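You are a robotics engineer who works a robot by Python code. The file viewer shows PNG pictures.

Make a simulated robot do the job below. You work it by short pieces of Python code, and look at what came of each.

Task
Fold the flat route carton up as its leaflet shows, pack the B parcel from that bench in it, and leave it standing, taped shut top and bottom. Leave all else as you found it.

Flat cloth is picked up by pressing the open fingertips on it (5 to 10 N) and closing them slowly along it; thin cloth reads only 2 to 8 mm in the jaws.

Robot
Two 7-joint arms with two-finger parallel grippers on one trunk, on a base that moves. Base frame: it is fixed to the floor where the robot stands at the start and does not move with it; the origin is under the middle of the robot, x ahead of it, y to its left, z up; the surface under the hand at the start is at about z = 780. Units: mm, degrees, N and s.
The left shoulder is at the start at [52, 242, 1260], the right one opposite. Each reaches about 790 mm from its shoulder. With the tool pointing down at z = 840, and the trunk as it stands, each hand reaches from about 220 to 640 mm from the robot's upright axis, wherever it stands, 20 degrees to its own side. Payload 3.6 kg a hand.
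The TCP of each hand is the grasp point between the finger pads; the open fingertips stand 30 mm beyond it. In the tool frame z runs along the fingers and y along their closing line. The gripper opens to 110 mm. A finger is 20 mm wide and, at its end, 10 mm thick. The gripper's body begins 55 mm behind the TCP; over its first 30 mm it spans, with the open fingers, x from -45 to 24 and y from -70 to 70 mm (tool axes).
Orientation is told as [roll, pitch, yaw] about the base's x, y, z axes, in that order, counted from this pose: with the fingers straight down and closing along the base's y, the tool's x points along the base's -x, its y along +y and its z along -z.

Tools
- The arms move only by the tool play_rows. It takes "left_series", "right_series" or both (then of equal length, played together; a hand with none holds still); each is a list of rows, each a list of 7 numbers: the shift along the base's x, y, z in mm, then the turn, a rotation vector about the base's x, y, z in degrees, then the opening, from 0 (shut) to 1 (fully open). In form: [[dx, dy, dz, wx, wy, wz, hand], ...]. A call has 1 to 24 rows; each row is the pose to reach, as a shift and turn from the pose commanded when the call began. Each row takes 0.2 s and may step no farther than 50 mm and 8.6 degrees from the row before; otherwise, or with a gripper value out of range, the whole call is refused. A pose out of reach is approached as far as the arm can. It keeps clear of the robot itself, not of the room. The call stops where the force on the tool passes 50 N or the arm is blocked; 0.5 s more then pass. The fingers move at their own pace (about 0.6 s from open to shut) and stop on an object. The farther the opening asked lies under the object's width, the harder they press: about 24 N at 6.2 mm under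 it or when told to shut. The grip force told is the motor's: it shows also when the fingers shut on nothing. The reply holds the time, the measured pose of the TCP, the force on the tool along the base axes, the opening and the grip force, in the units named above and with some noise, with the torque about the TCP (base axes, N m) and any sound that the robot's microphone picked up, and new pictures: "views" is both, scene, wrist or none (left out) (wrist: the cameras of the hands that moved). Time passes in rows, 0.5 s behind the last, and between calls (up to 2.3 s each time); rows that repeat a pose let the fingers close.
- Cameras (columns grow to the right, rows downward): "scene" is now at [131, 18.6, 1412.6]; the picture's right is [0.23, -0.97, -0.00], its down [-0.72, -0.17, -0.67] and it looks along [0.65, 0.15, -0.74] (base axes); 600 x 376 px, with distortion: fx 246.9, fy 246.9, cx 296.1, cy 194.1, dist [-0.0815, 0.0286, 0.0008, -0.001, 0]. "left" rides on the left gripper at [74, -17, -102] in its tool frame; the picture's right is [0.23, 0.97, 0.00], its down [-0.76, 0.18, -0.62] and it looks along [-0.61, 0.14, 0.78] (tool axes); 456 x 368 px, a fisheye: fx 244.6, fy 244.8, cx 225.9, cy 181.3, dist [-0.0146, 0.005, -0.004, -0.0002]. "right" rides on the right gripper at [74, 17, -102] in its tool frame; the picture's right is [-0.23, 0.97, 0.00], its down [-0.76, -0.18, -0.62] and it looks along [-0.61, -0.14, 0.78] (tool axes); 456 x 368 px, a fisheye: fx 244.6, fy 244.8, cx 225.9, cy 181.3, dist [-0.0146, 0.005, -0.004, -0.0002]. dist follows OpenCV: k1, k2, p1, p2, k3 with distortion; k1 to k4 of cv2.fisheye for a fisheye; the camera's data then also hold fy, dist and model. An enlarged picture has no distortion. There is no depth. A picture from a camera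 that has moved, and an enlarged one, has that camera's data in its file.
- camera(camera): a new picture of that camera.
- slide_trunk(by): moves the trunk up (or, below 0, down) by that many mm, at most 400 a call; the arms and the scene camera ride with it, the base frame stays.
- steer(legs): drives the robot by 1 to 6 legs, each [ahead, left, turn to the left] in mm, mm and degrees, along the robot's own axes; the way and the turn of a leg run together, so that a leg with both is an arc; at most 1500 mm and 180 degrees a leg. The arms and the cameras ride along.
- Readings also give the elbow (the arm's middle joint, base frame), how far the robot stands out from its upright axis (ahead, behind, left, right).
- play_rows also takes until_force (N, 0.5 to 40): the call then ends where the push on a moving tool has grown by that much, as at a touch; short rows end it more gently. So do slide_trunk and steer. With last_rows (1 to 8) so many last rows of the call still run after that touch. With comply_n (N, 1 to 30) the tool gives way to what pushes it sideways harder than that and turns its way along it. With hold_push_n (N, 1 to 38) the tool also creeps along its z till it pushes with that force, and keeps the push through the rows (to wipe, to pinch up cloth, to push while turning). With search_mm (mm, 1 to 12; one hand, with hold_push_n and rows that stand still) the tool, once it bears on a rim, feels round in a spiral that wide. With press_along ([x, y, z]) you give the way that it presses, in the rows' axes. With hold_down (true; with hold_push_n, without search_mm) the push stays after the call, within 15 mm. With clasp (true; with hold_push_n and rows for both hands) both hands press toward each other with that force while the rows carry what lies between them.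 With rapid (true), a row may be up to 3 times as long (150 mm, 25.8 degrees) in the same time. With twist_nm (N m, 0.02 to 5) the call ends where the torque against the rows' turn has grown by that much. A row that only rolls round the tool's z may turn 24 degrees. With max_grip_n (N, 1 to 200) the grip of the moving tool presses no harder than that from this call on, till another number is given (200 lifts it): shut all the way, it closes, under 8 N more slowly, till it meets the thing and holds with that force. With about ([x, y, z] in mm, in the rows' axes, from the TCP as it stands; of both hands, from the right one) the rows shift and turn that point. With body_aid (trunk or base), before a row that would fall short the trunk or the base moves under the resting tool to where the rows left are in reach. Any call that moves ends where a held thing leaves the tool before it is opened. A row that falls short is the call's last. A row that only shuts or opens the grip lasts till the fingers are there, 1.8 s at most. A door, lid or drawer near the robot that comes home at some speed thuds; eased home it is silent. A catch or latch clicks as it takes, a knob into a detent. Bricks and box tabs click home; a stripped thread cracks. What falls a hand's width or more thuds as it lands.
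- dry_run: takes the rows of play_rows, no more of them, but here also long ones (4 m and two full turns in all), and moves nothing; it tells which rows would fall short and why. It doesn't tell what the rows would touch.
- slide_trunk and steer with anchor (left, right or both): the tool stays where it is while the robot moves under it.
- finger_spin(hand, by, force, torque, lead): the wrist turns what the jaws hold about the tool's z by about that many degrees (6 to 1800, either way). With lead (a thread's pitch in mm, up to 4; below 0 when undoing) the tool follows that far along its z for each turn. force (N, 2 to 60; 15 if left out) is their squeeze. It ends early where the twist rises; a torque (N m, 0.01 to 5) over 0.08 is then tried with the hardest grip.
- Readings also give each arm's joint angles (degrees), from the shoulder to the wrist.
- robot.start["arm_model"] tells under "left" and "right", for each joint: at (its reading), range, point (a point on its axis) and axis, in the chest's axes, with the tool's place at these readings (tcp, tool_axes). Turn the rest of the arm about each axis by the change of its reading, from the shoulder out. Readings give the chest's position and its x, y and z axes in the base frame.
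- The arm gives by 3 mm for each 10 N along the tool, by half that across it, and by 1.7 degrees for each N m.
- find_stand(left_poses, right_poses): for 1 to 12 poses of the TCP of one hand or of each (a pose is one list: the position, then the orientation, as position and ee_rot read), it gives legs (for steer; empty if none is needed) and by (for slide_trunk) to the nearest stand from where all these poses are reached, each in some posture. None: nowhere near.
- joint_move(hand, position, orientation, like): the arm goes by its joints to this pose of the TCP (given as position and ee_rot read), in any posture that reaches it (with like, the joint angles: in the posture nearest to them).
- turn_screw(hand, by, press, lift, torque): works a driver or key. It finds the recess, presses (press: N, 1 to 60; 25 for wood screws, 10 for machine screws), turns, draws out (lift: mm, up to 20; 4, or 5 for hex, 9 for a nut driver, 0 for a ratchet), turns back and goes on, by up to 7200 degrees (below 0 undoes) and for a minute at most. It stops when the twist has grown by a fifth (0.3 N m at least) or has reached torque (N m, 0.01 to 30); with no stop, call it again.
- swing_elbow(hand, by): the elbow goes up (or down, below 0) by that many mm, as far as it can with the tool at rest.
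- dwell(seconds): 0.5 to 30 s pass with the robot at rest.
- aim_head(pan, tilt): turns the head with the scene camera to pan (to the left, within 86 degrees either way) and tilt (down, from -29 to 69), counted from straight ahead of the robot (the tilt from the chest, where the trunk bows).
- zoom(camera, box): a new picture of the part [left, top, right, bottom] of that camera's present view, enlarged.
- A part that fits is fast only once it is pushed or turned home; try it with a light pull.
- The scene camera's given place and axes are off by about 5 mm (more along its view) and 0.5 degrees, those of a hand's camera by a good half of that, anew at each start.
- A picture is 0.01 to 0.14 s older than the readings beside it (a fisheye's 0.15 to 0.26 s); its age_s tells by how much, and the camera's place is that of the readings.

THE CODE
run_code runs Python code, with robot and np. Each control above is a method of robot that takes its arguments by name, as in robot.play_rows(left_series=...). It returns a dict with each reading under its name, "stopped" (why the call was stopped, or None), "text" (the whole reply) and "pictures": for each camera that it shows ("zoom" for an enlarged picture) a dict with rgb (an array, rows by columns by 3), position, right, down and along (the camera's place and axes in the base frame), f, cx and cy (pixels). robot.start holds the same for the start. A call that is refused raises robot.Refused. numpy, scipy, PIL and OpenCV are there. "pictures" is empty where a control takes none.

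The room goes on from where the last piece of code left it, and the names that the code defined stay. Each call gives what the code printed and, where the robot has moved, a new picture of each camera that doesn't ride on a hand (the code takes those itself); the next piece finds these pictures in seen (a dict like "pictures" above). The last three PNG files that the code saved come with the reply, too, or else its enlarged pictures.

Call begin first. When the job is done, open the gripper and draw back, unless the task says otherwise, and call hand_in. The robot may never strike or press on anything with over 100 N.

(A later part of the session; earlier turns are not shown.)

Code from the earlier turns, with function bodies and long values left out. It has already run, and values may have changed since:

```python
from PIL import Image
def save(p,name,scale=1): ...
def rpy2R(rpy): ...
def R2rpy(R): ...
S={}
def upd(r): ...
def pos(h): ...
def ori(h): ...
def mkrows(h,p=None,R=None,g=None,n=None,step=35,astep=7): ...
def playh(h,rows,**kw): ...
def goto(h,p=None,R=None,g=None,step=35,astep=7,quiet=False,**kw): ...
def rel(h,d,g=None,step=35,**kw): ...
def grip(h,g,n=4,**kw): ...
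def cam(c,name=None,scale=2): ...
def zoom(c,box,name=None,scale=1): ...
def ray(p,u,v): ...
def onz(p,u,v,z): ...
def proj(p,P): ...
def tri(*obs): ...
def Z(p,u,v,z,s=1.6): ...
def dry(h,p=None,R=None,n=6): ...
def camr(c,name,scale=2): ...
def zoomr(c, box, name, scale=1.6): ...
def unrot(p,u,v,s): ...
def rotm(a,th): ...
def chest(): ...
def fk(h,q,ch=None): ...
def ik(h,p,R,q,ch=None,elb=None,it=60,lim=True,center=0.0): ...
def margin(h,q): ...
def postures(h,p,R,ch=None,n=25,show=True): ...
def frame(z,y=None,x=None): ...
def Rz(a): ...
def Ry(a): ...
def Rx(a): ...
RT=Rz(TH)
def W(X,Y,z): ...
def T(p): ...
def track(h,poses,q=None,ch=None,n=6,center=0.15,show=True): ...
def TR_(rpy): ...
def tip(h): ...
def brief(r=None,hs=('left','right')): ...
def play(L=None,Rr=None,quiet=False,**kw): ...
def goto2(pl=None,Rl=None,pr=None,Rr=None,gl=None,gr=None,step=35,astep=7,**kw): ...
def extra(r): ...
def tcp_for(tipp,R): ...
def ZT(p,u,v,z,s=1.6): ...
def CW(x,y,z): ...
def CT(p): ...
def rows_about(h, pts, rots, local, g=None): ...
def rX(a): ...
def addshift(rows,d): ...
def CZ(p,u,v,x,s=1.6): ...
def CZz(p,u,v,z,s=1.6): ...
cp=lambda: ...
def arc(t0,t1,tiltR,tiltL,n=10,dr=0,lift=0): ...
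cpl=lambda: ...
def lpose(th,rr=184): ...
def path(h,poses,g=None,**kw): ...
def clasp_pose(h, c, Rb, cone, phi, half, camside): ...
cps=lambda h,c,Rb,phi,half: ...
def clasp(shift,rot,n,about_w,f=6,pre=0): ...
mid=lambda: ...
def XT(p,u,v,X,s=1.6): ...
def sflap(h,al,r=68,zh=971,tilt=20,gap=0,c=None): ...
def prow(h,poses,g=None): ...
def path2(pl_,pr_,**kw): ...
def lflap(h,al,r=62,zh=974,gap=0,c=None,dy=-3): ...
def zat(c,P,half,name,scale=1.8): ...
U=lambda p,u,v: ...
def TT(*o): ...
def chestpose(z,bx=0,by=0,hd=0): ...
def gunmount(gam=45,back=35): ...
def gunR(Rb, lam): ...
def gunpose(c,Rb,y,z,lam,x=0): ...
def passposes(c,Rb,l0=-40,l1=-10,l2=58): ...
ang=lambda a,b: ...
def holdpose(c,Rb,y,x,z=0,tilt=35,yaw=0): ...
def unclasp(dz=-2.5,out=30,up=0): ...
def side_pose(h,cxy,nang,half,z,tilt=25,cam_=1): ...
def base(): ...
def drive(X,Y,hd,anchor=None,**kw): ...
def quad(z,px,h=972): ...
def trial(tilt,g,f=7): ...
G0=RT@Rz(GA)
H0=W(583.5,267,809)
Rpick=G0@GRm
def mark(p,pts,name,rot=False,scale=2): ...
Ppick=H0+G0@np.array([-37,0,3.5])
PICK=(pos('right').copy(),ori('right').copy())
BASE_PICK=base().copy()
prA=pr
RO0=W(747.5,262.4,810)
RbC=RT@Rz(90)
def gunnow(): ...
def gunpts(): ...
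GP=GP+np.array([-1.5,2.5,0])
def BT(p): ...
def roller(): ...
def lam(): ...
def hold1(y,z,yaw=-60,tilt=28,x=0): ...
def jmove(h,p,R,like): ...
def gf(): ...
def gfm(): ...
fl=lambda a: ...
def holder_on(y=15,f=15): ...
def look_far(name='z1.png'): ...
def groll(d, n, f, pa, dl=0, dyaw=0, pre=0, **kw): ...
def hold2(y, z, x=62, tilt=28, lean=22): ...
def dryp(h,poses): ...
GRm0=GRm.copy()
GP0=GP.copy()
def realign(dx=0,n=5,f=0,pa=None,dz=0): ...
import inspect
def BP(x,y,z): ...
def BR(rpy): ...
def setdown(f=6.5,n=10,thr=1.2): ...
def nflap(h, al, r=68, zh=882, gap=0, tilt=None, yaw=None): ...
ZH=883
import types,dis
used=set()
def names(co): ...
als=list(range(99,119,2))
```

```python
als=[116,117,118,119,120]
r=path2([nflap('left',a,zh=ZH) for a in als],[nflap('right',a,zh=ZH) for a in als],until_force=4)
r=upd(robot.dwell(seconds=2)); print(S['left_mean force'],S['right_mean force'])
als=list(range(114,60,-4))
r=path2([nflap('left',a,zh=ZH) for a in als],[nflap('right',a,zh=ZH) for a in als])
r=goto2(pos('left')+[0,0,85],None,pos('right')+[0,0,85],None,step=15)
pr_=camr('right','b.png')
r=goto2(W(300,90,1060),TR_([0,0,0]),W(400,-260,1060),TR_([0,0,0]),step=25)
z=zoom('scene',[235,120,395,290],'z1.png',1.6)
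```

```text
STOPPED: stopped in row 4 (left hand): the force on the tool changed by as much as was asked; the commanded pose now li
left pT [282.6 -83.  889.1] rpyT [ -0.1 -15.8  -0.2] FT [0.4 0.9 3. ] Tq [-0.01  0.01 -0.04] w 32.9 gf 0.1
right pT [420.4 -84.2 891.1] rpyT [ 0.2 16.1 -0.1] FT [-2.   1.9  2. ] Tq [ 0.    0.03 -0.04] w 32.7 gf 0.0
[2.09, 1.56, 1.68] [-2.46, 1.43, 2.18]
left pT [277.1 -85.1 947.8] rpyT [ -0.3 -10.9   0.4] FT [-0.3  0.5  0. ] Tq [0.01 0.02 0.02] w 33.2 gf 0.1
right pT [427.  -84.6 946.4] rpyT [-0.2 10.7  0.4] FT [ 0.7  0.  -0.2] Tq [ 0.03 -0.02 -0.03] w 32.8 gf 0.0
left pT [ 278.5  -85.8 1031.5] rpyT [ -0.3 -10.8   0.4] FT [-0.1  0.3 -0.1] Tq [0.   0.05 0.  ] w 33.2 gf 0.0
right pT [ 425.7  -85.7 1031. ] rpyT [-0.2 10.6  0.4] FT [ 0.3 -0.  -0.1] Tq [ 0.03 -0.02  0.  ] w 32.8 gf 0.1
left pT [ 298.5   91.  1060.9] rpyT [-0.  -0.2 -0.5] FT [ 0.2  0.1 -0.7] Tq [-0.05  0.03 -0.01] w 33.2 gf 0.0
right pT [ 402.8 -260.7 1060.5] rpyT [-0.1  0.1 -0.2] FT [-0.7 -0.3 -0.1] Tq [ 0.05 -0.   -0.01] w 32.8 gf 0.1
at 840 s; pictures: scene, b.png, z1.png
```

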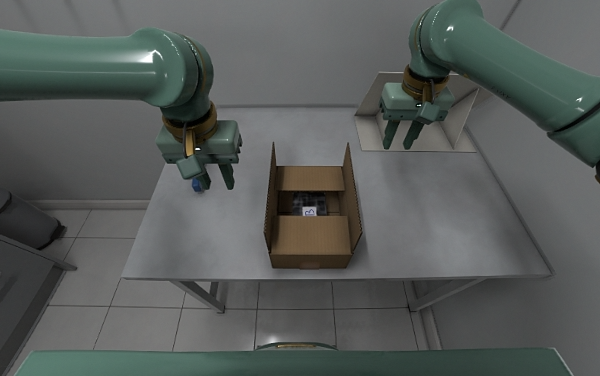

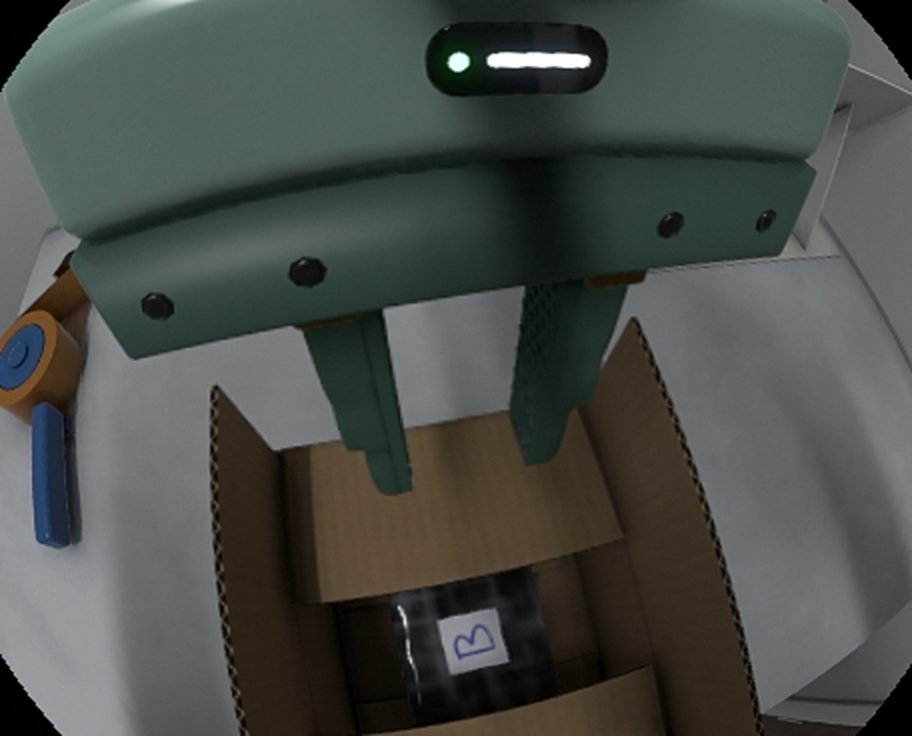

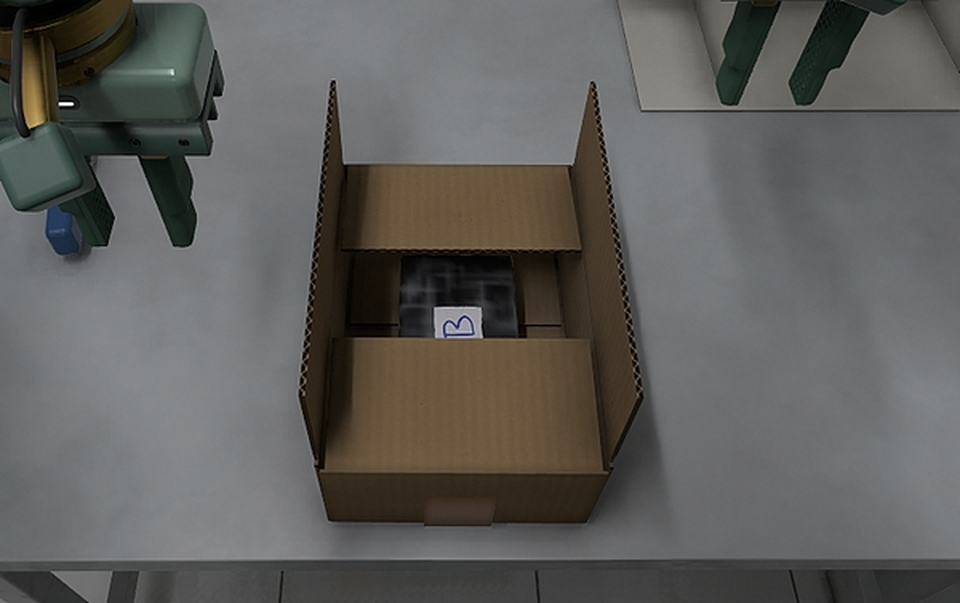

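```python
print('long tips',[ZT(z,*p,974) for p in [(333,82),(593,83),(640,396),(302,394)]])
print('far crease',ZT(z,460,165,883),'near crease',ZT(z,465,472,883))
print('far tip',XT(z,460,249,386.5),'near tip',XT(z,460,338,315))
# triangulate the far flap's tip corners with the wrist picture
def zz(u,v): return (z,(u+.5)/1.6-.5,(v+.5)/1.6-.5)
for a_,b_ in [((342,249),(301,603)),((581,251),(622,539)),((589,339),(652,667)),((569,166),(577,410)),((593,83),(634,318)),((333,82),(215,387))]:
    X_,e_=tri(zz(*a_),U(pr_,*b_)); print(np.round(T(X_),1),e_)
```

```text
long tips [array([473.6,   6.6, 974. ]), array([ 472.9, -176.1,  974. ]), array([ 231. , -172.6,  974. ]), array([231.8,  10.2, 974. ])]
far crease [476.8 -87.  883. ] near crease [223.3 -82.4 883. ]
far tip [386.5 -83.7 894.3] near tip [315.  -81.8 890.3]
[387.9   0.8 891.6] [0.9, 0.9]
[ 385.  -171.3  894.5] [0.5, 0.5]
[ 311.5 -168.1  895.7] [0.4, 0.4]
[ 463.1 -169.3  897. ] [0.6, 0.6]
[ 468.6 -175.3  979. ] [0.9, 0.9]
[472.7   6.4 974.6] [0.2, 0.2]
at 840 s; pictures: none, as the robot has not moved
```

```python
CX,CY=352,-83.5
def gflap(h,al,r=62,zh=885,gap=0,tilt=30):
    s=1 if h=='left' else -1; a=np.radians(al)
    n=1.8+10*abs(np.cos(np.radians(al+tilt)))+gap
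    inw=r*np.sin(a)-n*np.cos(a); up=r*np.cos(a)+n*np.sin(a)
    R=TR_([0,-tilt,-90*s-0.5])
    return W(CX,CY+s*(91.6-inw),zh+up)-R[:,2]*30,R
r=drive(-70,-48,0)
for h in ('left','right'):
    pa_,Ra_=gflap(h,0,gap=12)
    dryp(h,[(pa_+[0,0,70],Ra_),(pa_,Ra_),gflap(h,45),gflap(h,90)])
    track(h,[(pa_+[0,0,70],Ra_),(pa_,Ra_),gflap(h,45),gflap(h,90)])
```

```text
left pT [ 332.9   93.4 1061.3] rpyT [ 0.1 -0.3 -0.7] FT [-0.2 -0.1  0.1] Tq [-0.01 -0.01  0.01] w 33.2 gf 0.0
right pT [ 436.  -258.7 1061.4] rpyT [-0.1  0.2 -0.3] FT [-0.8  0.1 -0.5] Tq [ 0.    0.02 -0.01] w 32.8 gf 0.0
base [-70.89 -45.03   0.1 ] [560.0, 315.0, 479.0, 492.0]
every row is in reach
[ 75.  44. -73. 115. 114. -84.  -1.] mg 29 err 0.0 elbT [ 215.  393. 1174.] wrT [ 353.  141. 1207.]
[ 64.  43. -72. 111. 104. -79.  -7.] mg 33 err 0.0 elbT [ 201.  387. 1129.] wrT [ 353.  141. 1137.]
[ 62.  32. -73. 106.  98. -81.  -0.] mg 38 err 0.0 elbT [ 224.  336. 1106.] wrT [ 353.   77. 1122.]
[ 57.  27. -72. 101.  91. -79.  -3.] mg 43 err 0.0 elbT [ 218.  312. 1077.] wrT [ 353.   56. 1082.]
every row is in reach
[ 62.  53. -56. 116. 119. -93.  -6.] mg 28 err 0.0 elbT [ 167. -523. 1149.] wrT [ 351. -308. 1208.]
[ 55.  52. -60. 112. 110. -84. -15.] mg 32 err 0.0 elbT [ 155. -520. 1125.] wrT [ 351. -308. 1138.]
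[ 57.  43. -65. 111. 102. -83.  -7.] mg 33 err 0.0 elbT [ 185. -481. 1105.] wrT [ 351. -244. 1123.]
[ 53.  38. -67. 106.  95. -80. -10.] mg 38 err 0.0 elbT [ 186. -461. 1082.] wrT [ 351. -223. 1082.]
at 841 s; pictures: scene
```

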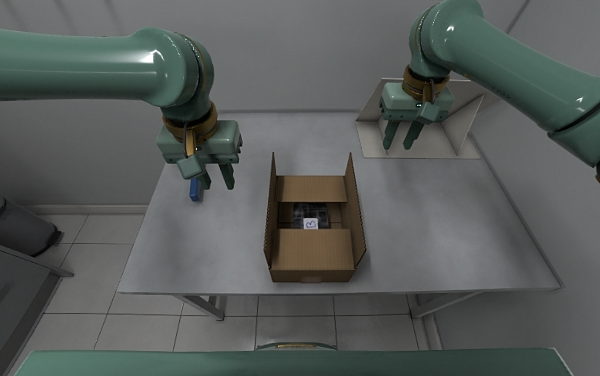

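```python
pl0,Rl0=gflap('left',0,gap=12); pr0,Rr0=gflap('right',0,gap=12)
r=goto2(pl0+[0,0,70],Rl0,pr0+[0,0,70],Rr0,gl=0.7,gr=0.7,step=25,quiet=True)
r=goto2(pl0,Rl0,pr0,Rr0,step=10,until_force=3)
als=[0,3,6,9,12,15,18,21]
r=path2([gflap('left',a) for a in als],[gflap('right',a) for a in als],until_force=14)
als=[24,27,30,33,36,39,42,45]
if not r['stopped']: r=path2([gflap('left',a) for a in als],[gflap('right',a) for a in als],until_force=12)
z=zoom('scene',[235,130,395,295],'z1.png',1.6)
```

```text
left pT [349.8  45.2 971.5] rpyT [  0.1 -29.9 -90.6] FT [ 0.2 -0.2  0. ] Tq [ 0.05  0.02 -0.01] w 77.5 gf 0.0
right pT [ 352.7 -213.4  972.9] rpyT [ -0.  -29.9  89.5] FT [-0.6  0.1 -0.1] Tq [-0.01  0.    0.01] w 76.9 gf 0.1
left pT [353.   10.5 973.7] rpyT [ -0.5 -29.9 -90.5] FT [-1.6  4.7  2.8] Tq [ 0.06  0.08 -0.16] w 77.5 gf 0.0
right pT [ 352.1 -178.7  973.2] rpyT [ -0.1 -29.6  89.3] FT [ 0.7 -4.8  1.6] Tq [-0.1  -0.01 -0.14] w 76.9 gf 0.2
STOPPED: stopped in row 5 (left hand): the force on the tool changed by as much as was asked; the commanded pose now li
left pT [353.4   2.5 969.2] rpyT [ -0.3 -29.6 -90.2] FT [-1.2  5.4  1.2] Tq [0.09 0.05 0.  ] w 77.5 gf 0.1
right pT [ 351.9 -170.3  971.5] rpyT [ -0.1 -29.7  89.4] FT [-0.8 -5.7  0.1] Tq [-0.09  0.04  0.06] w 76.9 gf 0.0
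at 852 s; pictures: scene, z1.png
```

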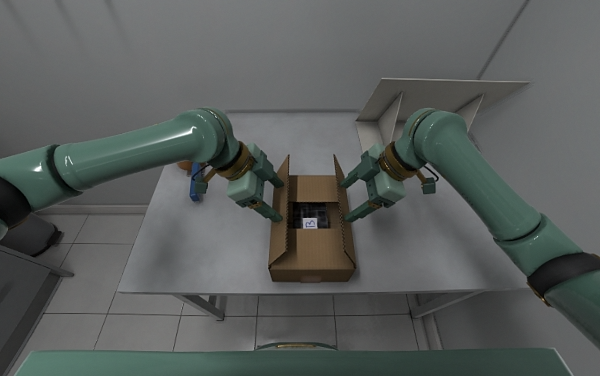

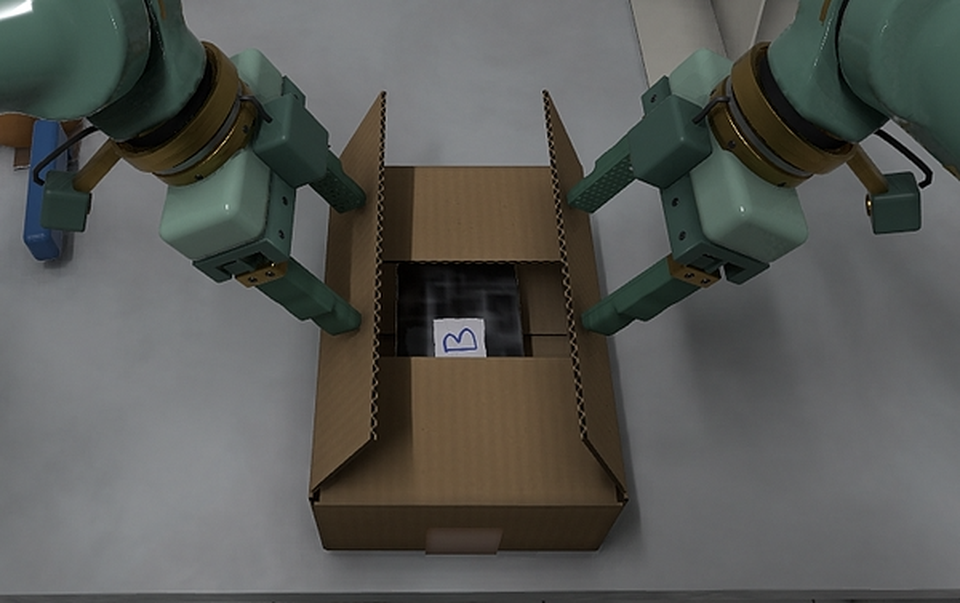

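```python
def step_g(a,dz=0,r_=62):
    L=prow('left',[(gflap('left',a,r=r_)[0]+[0,0,dz],gflap('left',a)[1])]*3); Rr_=prow('right',[(gflap('right',a,r=r_)[0]+[0,0,dz],gflap('right',a)[1])]*3)
    play(L,Rr_,quiet=True)
    fl_=RT.T@np.array(S['left_force']); fr_=RT.T@np.array(S['right_force'])
    print(a,np.round(T(pos('left')),1),np.round(fl_,1),np.round(T(pos('right')),1),np.round(fr_,1))
    return max(np.linalg.norm(fl_),np.linalg.norm(fr_))
for a in (30,32,34,36,38,40):
    if step_g(a)>15: break
z=zoom('scene',[235,130,395,295],'z1.png',1.6)
```

```text
30 [352.8   0.7 968.2] [2.5 8.3 1.2] [ 351.3 -166.2  969.1] [-0.5 -8.4  2.7]
32 [351.1  -5.1 966.6] [1.6 6.9 0.3] [ 352.7 -160.7  965.9] [-2.  -6.1  1.3]
34 [351.4  -6.7 966.2] [0.6 5.8 1.4] [ 351.5 -159.3  965.7] [-0.9 -6.6  0.2]
36 [352.   -9.  963.6] [-0.   6.2  0.6] [ 350.9 -158.8  966. ] [-1.7 -5.9  1.2]
38 [352.3 -12.5 963.8] [ 0.8  6.  -0.1] [ 352.  -157.   962.5] [-1.6 -4.6  2.3]
40 [352.5 -12.6 963. ] [0.5 5.  2.1] [ 352.2 -154.5  960.7] [-0.8 -6.1  0.3]
at 856 s; pictures: scene, z1.png
```

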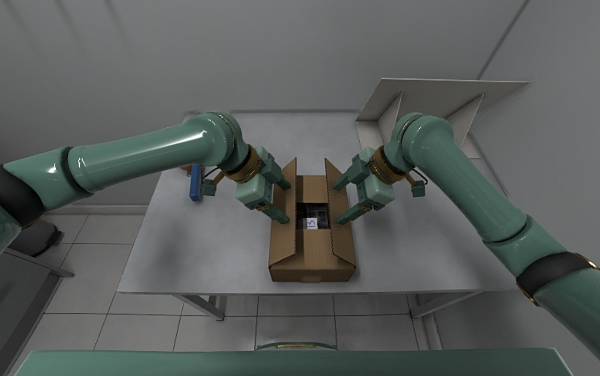

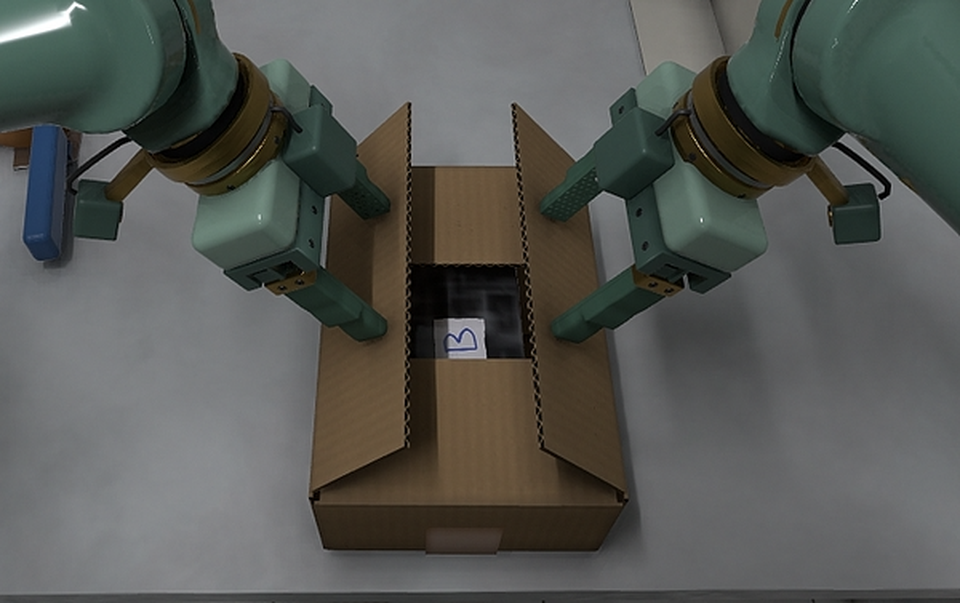

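```python
als=list(range(43,83,3))
r=path2([gflap('left',a) for a in als],[gflap('right',a) for a in als],until_force=14)
if not r['stopped']:
    for a in (84,86,88,90,92):
        if step_g(a)>11: break
z=zoom('scene',[235,130,395,295],'z1.png',1.6)
camr('left','b.png')
```

```text
left pT [353.3 -36.9 927.4] rpyT [ -0.  -30.2 -90.6] FT [0.4 0.4 6.5] Tq [-0.03 -0.02  0.02] w 77.4 gf 0.0
right pT [ 351.3 -129.1  928.7] rpyT [ -0.2 -30.4  89.5] FT [ 1.6 -2.7  5.1] Tq [-0.05  0.01  0.07] w 77.1 gf 0.2
84 [352.3 -38.3 923.5] [3.4 0.2 4.7] [ 353.5 -127.1  922.6] [-2.3 -0.4  6.1]
86 [352.1 -38.8 919.9] [0.8 1.1 4.6] [ 352.9 -128.1  921.8] [3.4 1.9 5.4]
88 [352.8 -39.4 919. ] [2.8 1.5 5. ] [ 350.6 -128.7  920.3] [2.3 2.2 5.4]
90 [351.2 -39.6 918.4] [1.9 1.6 4.1] [ 351.7 -127.9  917. ] [0.5 1.6 4.1]
92 [351.6 -39.5 916.9] [ 2.1 -1.4  4.6] [ 350.6 -127.1  916.3] [-1.8  1.4  5.6]
at 863 s; pictures: scene, z1.png, b.png
```

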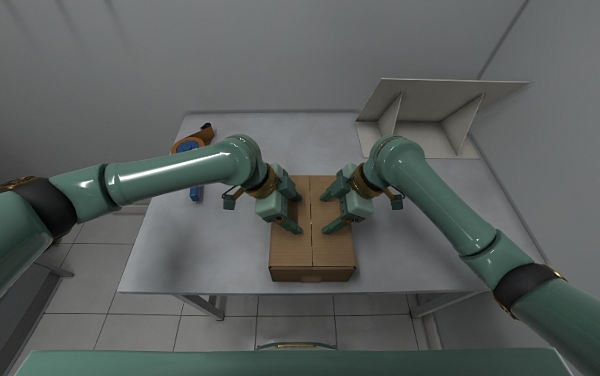

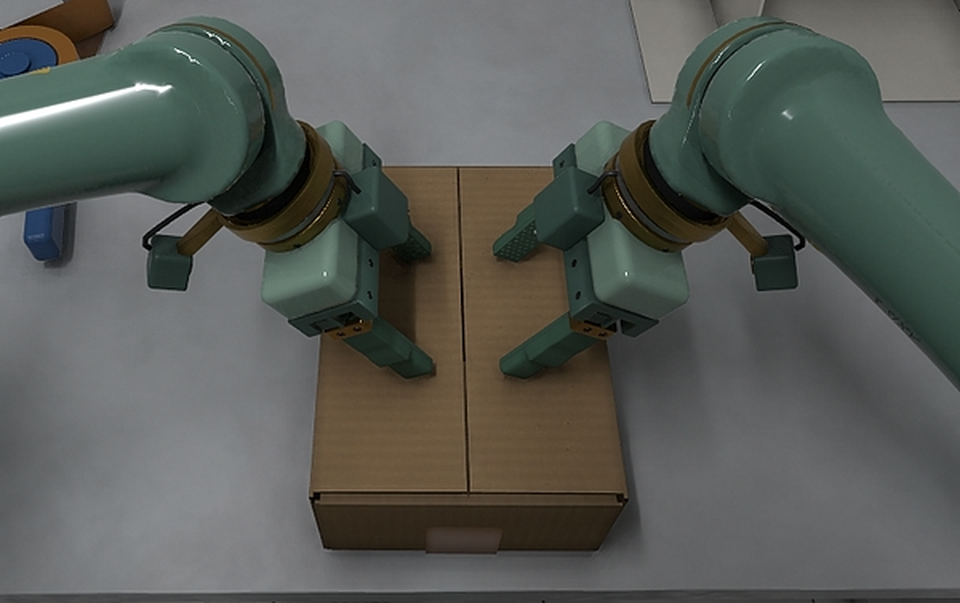

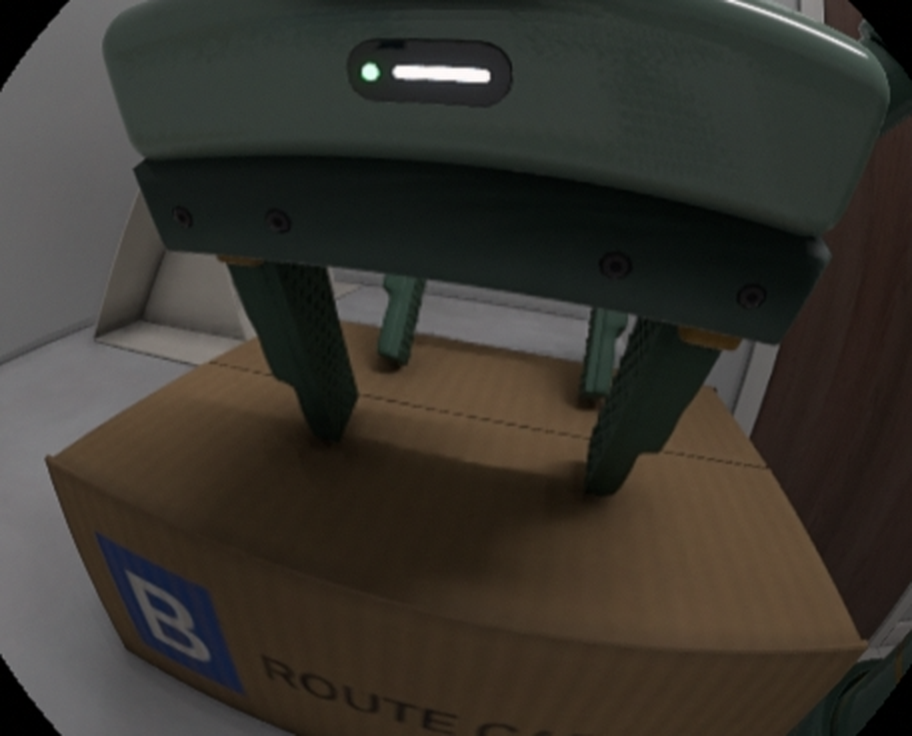

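```python
for a in (93,94,95,96,97):
    if step_g(a)>9.5: break
r=upd(robot.dwell(seconds=5)); print(S['left_mean force'],S['right_mean force'],pos('left')[2]-31,pos('right')[2]-31)
z=zoom('scene',[235,130,395,295],'z1.png',1.6)
print([ZT(z,*p,885) for p in [(458,168),(468,491),(311,494),(625,495)]])
```

```text
93 [351.  -39.9 914.6] [ 1.8 -1.9  6.5] [ 349.6 -128.3  915.3] [-2.3  2.2  7.6]
94 [351.  -39.8 914.6] [-0.2 -1.9  8.3] [ 350.1 -128.3  915.3] [-7.1  0.   9.2]
[-0.24, -2.48, 7.48] [-6.69, -0.28, 9.33] 883.6 884.0
[array([473.7, -83.5, 885. ]), array([229.5, -81.3, 885. ]), array([227.9,  10.7, 885. ]), array([ 227., -173.,  885.])]
at 869 s; pictures: scene, z1.png
```

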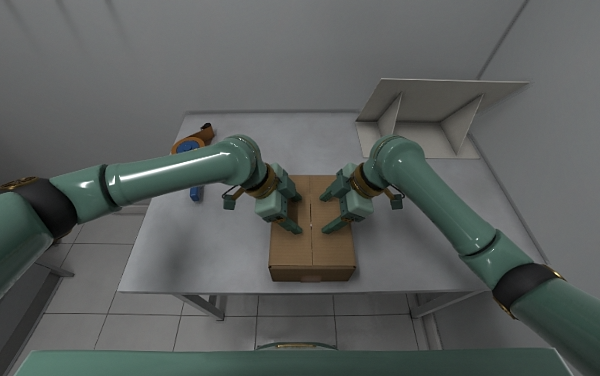

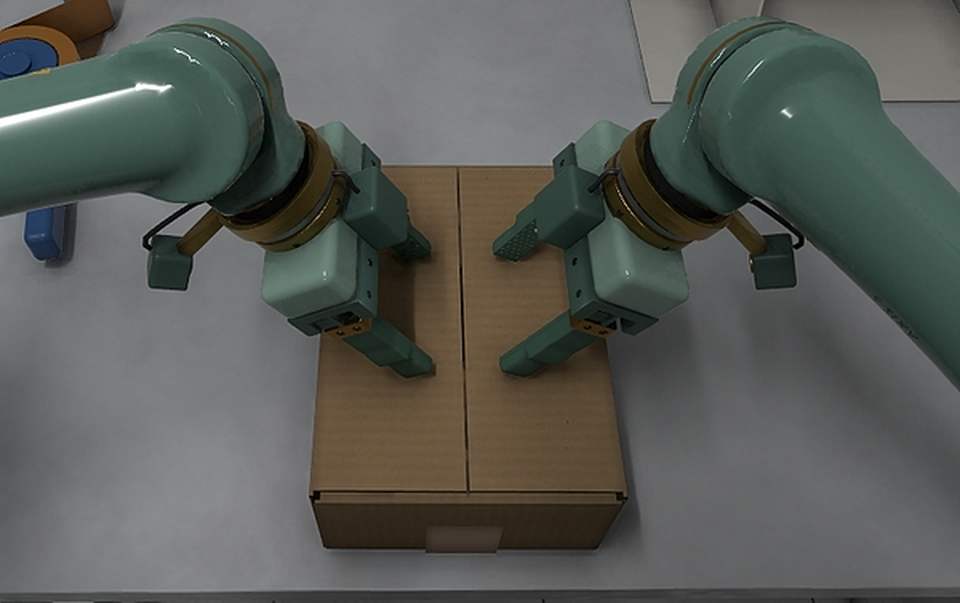

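```python
als=list(range(90,50,-3))
r=path2([gflap('left',a) for a in als],[gflap('right',a) for a in als])
r=goto2(pos('left')+RT@np.array([0,40,60]),None,pos('right')+RT@np.array([0,-40,60]),None,step=15,quiet=True)
r=goto2(W(350,170,1080),TR_([0,-25,-60]),W(420,-200,1080),TR_([0,-25,20]),quiet=True)
print(S['left_joint angles'],S['right_joint angles'])
z=zoom('scene',[235,130,395,295],'z1.png',1.6)
print(T(Ppick),R2rpy(RT.T@Rpick),T(PICK[0]),BASE_PICK, [type(x) for x in PICK], G0, T(H0),T(RO0),GP,GP0)
```

```text
left pT [354.4 -19.7 949.1] rpyT [  0.1 -29.3 -90.4] FT [0.  0.  0.4] Tq [-0.03 -0.02  0.  ] w 77.4 gf 0.1
right pT [ 355.2 -146.6  947.2] rpyT [  0.1 -29.7  89.5] FT [-0.1 -0.6  0.5] Tq [ 0.01 -0.    0.02] w 77.2 gf 0.0
[84.0, 65.9, -76.5, 124.8, 113.2, -83.3, 21.6] [64.1, 36.6, -51.3, 116.5, 98.5, -122.9, 84.6]
[547.03 260.77 812.5 ] [  0.  -45.    9.7] [545.78 260.93 812.3 ] [-98.51 433.58 -12.4 ] [<class 'numpy.ndarray'>, <class 'numpy.ndarray'>] [[ 0.97 -0.24  0.  ]
 [ 0.24  0.97  0.  ]
 [ 0.    0.    1.  ]] [583.5 267.  809. ] [747.5 262.4 810. ] [-200.59   35.04    2.3 ] [-200.59   35.04    2.3 ]
at 877 s; pictures: scene, z1.png
```

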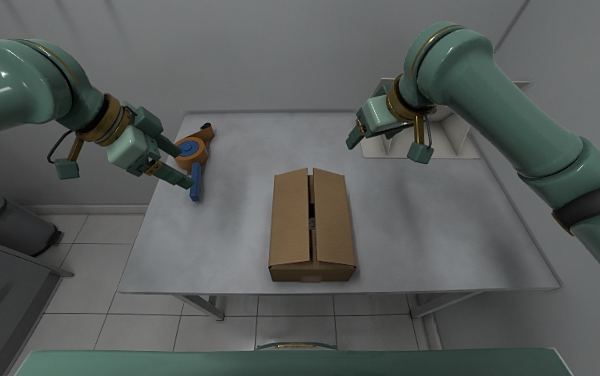

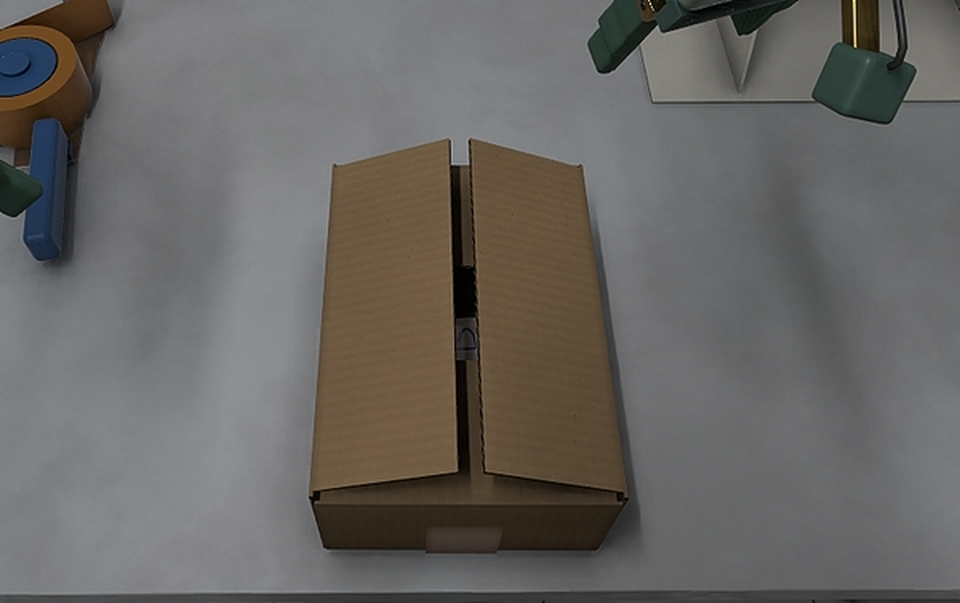

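```python
import linecache
ks=sorted([k for k in linecache.cache if k.startswith('code')],key=lambda s:int(s[4:]))
print(ks[-5:],len(ks))
src={k:''.join(linecache.cache[k][2]) for k in ks}
for k in ks:
    if 'Ppick' in src[k] or 'PICK' in src[k]: print(k,len(src[k]))
for k in ks:
    if 'groll' in src[k] or 'gunpose' in src[k]: print('g',k,len(src[k]))
```

```text
['code180', 'code181', 'code182', 'code183', 'code184'] 185
code92 493
code93 296
code94 545
code96 193
code97 728
code98 400
code100 326
code137 398
code183 500
code184 346
g code75 1349
g code76 1234
g code77 1054
g code103 568
g code108 464
g code109 414
g code114 897
g code118 813
g code119 77
g code120 155
g code121 442
g code122 476
g code123 279
g code124 276
g code125 711
g code127 368
g code128 144
g code129 88
g code130 90
g code131 81
g code132 220
g code133 667
g code134 255
g code135 137
g code136 290
g code138 593
g code184 346
at 877 s; pictures: none, as the robot has not moved
```

```python
r=goto2(W(330,380,1130),TR_([0,-25,-45]),W(440,-190,1150),TR_([0,-25,0]),quiet=True)
print(S['left_joint angles'],S['right_joint angles'])
r=jmove('right',W(450,-170,1130),TR_([0,-30,-10]),[110,25,-105,100,-120,75,-120])
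r=drive(-110,-20,-12)
r=drive(-99.5,427,-12.3)
r=upd(robot.slide_trunk(by=1198-S['chest position'][2])); print(S['chest position'],base())
cam('scene','a.png',2)
```

```text
[83.5, 93.4, -69.1, 113.6, 130.6, -89.3, 1.1] [84.1, 32.7, -62.4, 109.4, 111.2, -132.2, 114.1]
right pT [ 448.  -170.  1129.5] rpyT [ -0.2 -30.1  -9.6] FT [-1.1  0.5  0. ] Tq [ 0.03 -0.03 -0.01] w 77.2 gf 0.1
[122.1, 28.0, -113.9, 108.7, -126.9, 85.5, -112.5] [ 245.73 -412.81 1365.8 ]
left pT [ 369.4  313.1 1130.3] rpyT [  0.5 -24.9 -56.8] FT [-0.5  0.   0.2] Tq [0.01 0.03 0.05] w 77.4 gf 0.1
right pT [ 373.2 -248.2 1130.4] rpyT [ -0.  -29.9 -21.7] FT [0.1 0.2 0.2] Tq [ 0.02  0.03 -0.01] w 77.2 gf 0.1
base [-111.11  -16.61  -11.6 ] [551.0, 327.0, 616.0, 433.0]
left pT [ 381.3  755.9 1130.9] rpyT [  0.6 -24.9 -56.8] FT [ 0.8 -0.2 -0.2] Tq [-0.03  0.01  0.02] w 77.4 gf 0.0
right pT [ 383.6  192.9 1129.6] rpyT [ -0.  -29.9 -21.7] FT [ 0.4 -0.2 -0.1] Tq [-0.01  0.    0.03] w 77.2 gf 0.1
base [-99.68 424.54 -11.8 ] [551.0, 328.0, 616.0, 434.0]
[22.0, 412.6, 1197.2] [-99.78 424.45 -11.8 ]
at 891 s; pictures: scene, a.png
```

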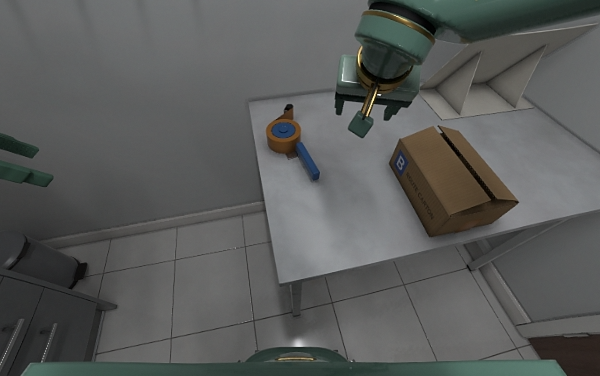

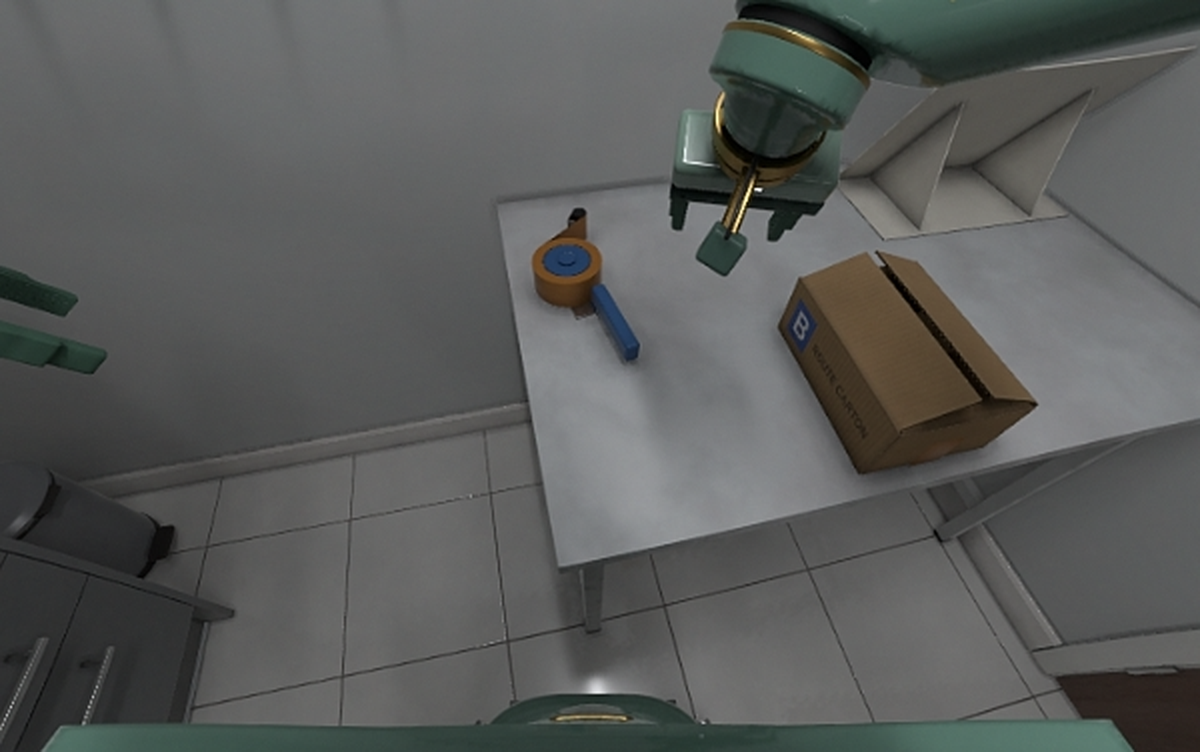

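```python
r=goto('right',W(470,240,1050),TR_([0,-30,-10]),quiet=True)
r=goto('right',Ppick+[0,0,60],Rpick,g=0.45)
print(S['right_joint angles'],T(S['right_elbow']))
pr=cam('right')
hp=[H0+G0@np.array([u,v,w]) for u in(0,-128) for v in(-11,11) for w in(-15,15)]
gp=[RO0+G0@np.array([12*np.cos(a),12*np.sin(a),26]) for a in np.radians([0,90,180,270])]
mark(pr,hp+gp,'r.png',rot=True)
z=zoom('scene',[250,90,350,190],'z1.png',1.6); mark(z,hp+gp,'z1.png',scale=1.6)
```

```text
right pT [547.3 260.9 872.6] rpyT [ -0.1 -44.7   9.8] FT [ 0.4 -0.1  0. ] Tq [ 0.02 -0.02  0.  ] w 49.3 gf 0.1
[90.9, 10.0, -117.3, 66.5, -144.2, 37.4, -118.0] [ 215.49   79.33 1142.7 ]
at 893 s; pictures: scene, r.png, z1.png
```

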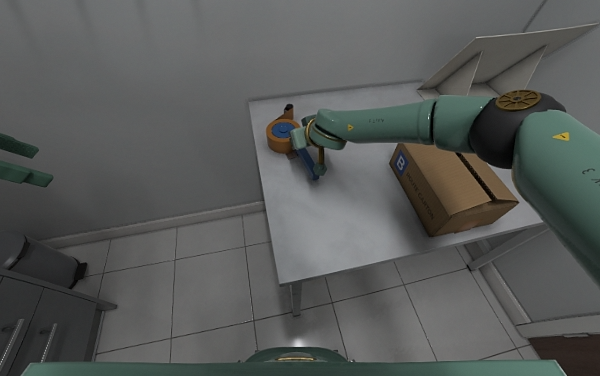

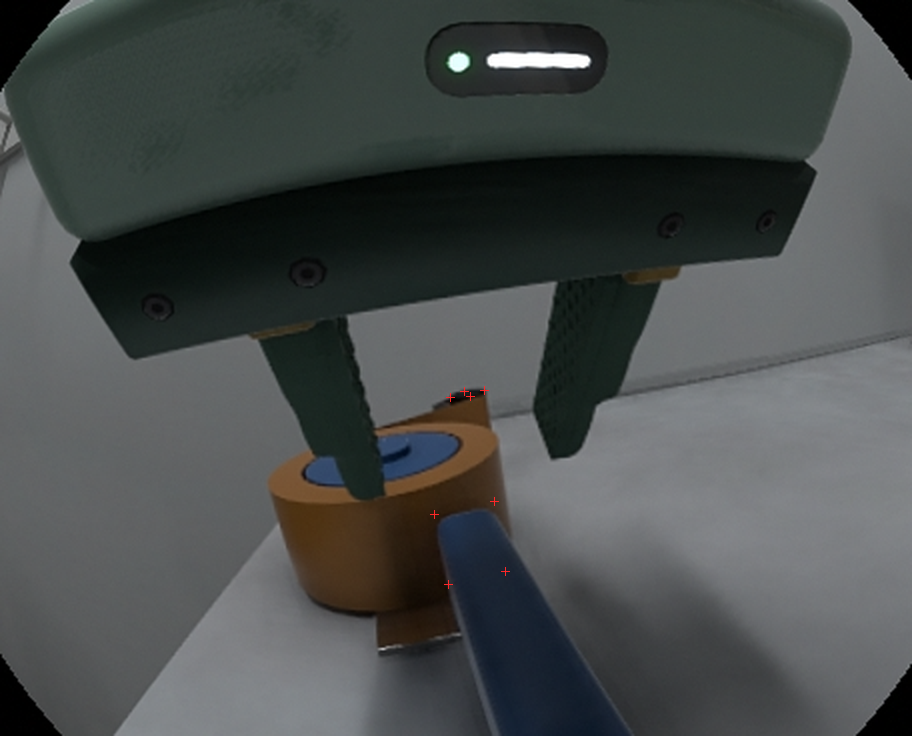

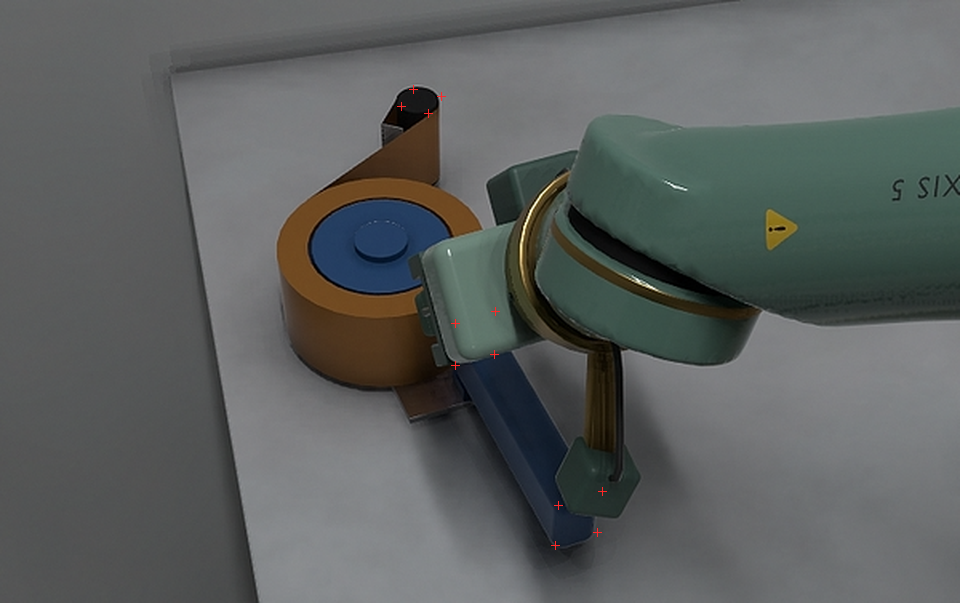

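```python
r=goto('right',Ppick+[0,0,20],Rpick,g=0.45,step=15,quiet=True)
r=goto('right',Ppick,Rpick,step=3,until_force=4)
r=grip('right',0.25,3,quiet=True)
r=grip('right',0.0,5)
PICK2=(pos('right').copy(),ori('right').copy()); print(S['right_mean force'],S['right_joint angles'])
r=rel('right',[0,0,25],step=4)
r=upd(robot.dwell(seconds=1.5)); print(RT.T@np.array(S['right_mean force']),RT.T@np.array(S['right_ft_torque']))
prB=cam('right')
a_=prA['rgb'][::-1,::-1].astype(float); b_=prB['rgb'][::-1,::-1].astype(float)
im=np.stack([a_.mean(2),b_.mean(2),b_.mean(2)],2)*2
Image.fromarray(np.clip(im,0,255).astype(np.uint8)).resize((912,736),Image.LANCZOS).save('r.png')
```

```text
right pT [546.7 260.1 813.1] rpyT [  0.4 -45.3   9.3] FT [0.  0.2 0.8] Tq [ 0.01 -0.    0.01] w 49.3 gf 0.0
right pT [549.  259.6 812.6] rpyT [  0.3 -45.2   9.4] FT [-0.6  0.   0. ] Tq [-0.   -0.02  0.03] w 21.9 gf 24.5
[-0.78, 0.02, 0.08] [82.3, 6.4, -116.8, 55.4, -147.8, 30.8, -115.7]
right pT [547.1 259.  837.9] rpyT [  0.1 -45.    9.4] FT [ 0.4  0.1 -3.8] Tq [-0.11  0.33  0.04] w 21.9 gf 24.1
[ 0.02 -0.06 -4.38] [-0.16  0.3   0.01]
at 902 s; pictures: scene, r.png
```

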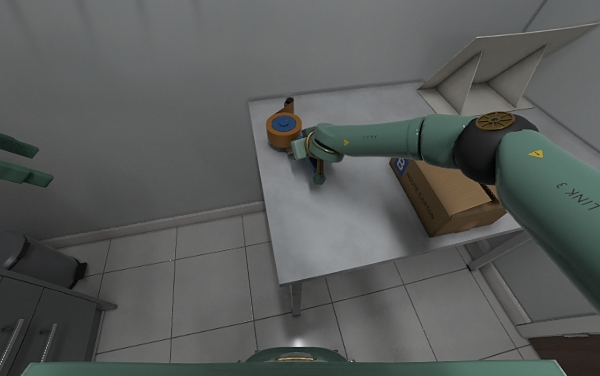

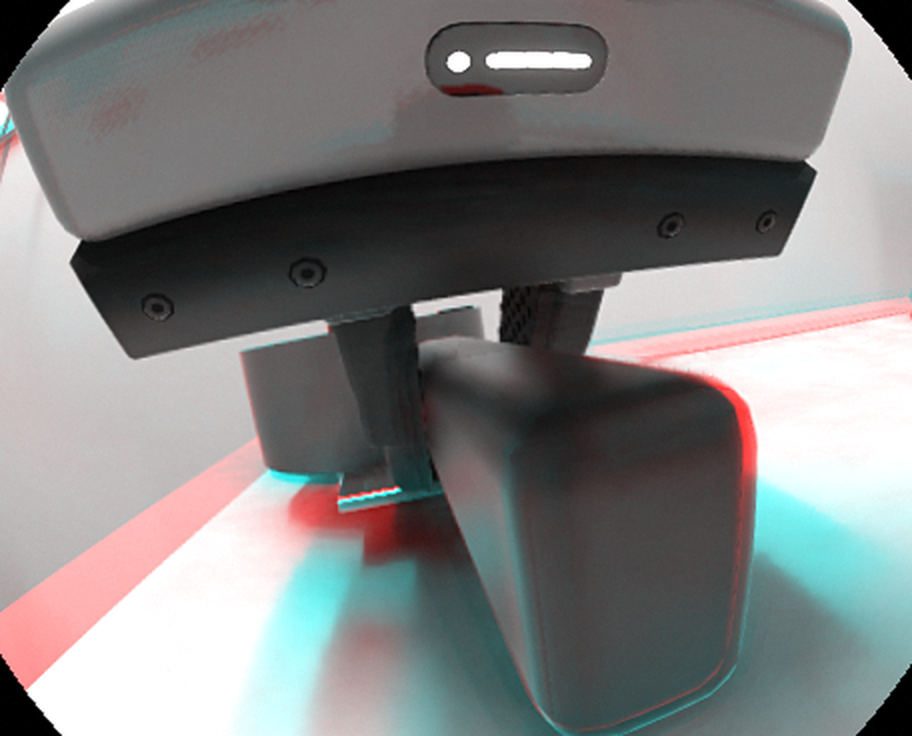

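```python
GP=GP0+np.array([-1.,0,0]); GRm=GRm0.copy()
r=rel('right',RT@np.array([-60,0,200]),step=25,quiet=True)
r=upd(robot.slide_trunk(by=35)); print(T(S['chest position']))
Rv=gunR(RbC,-9)@GRm
r=goto('right',W(430,270,1150),TR_([0,-10,-30]),astep=5,step=25,quiet=True)
r=goto('right',W(380,300,1215),Rv,astep=5,step=25); print(S['right_joint angles'],T(S['right_elbow']))
ro,G=gunnow(); print(T(ro))
print(S['left_joint angles'])
r=jmove('left',W(380,560,1090),TR_([0,-25,-80]),[85,53,-75,118,118,-89,0])
r=goto('left',W(380,480,1080),TR_([0,-25,-100]),g=1.0,quiet=True)
zg=zat('left',ro,45,'z1.png',2); mark(zg,gunpts(),'z1.png',rot=True)
zs_=zat('scene',ro,50,'z2.png',1.6); mark(zs_,gunpts(),'z2.png',scale=1.6)
```

```text
[ -58.76  413.71 1233.7 ]
right pT [ 379.6  298.9 1214.2] rpyT [-12.3  43.8 -97.9] FT [-0.4 -0.8 -4. ] Tq [ 0.    0.01 -0.01] w 21.9 gf 24.1
[110.3, 25.6, -90.1, 76.4, -66.6, 90.5, -76.1] [ 166.93    6.59 1301.6 ]
[ 314.71  299.38 1020.14]
[31.2, 102.7, -23.3, 114.8, 133.9, -76.0, -7.0]
left pT [ 380.6  559.8 1089.5] rpyT [ -0.3 -25.1 -79.8] FT [ 0.1  0.4 -0.7] Tq [-0.01  0.01 -0.03] w 77.4 gf 0.0
[78.4, 64.4, -62.2, 118.3, 124.6, -95.4, 12.9] [ 217.69  878.01 1192.3 ]
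at 915 s; pictures: scene, z1.png, z2.png
```

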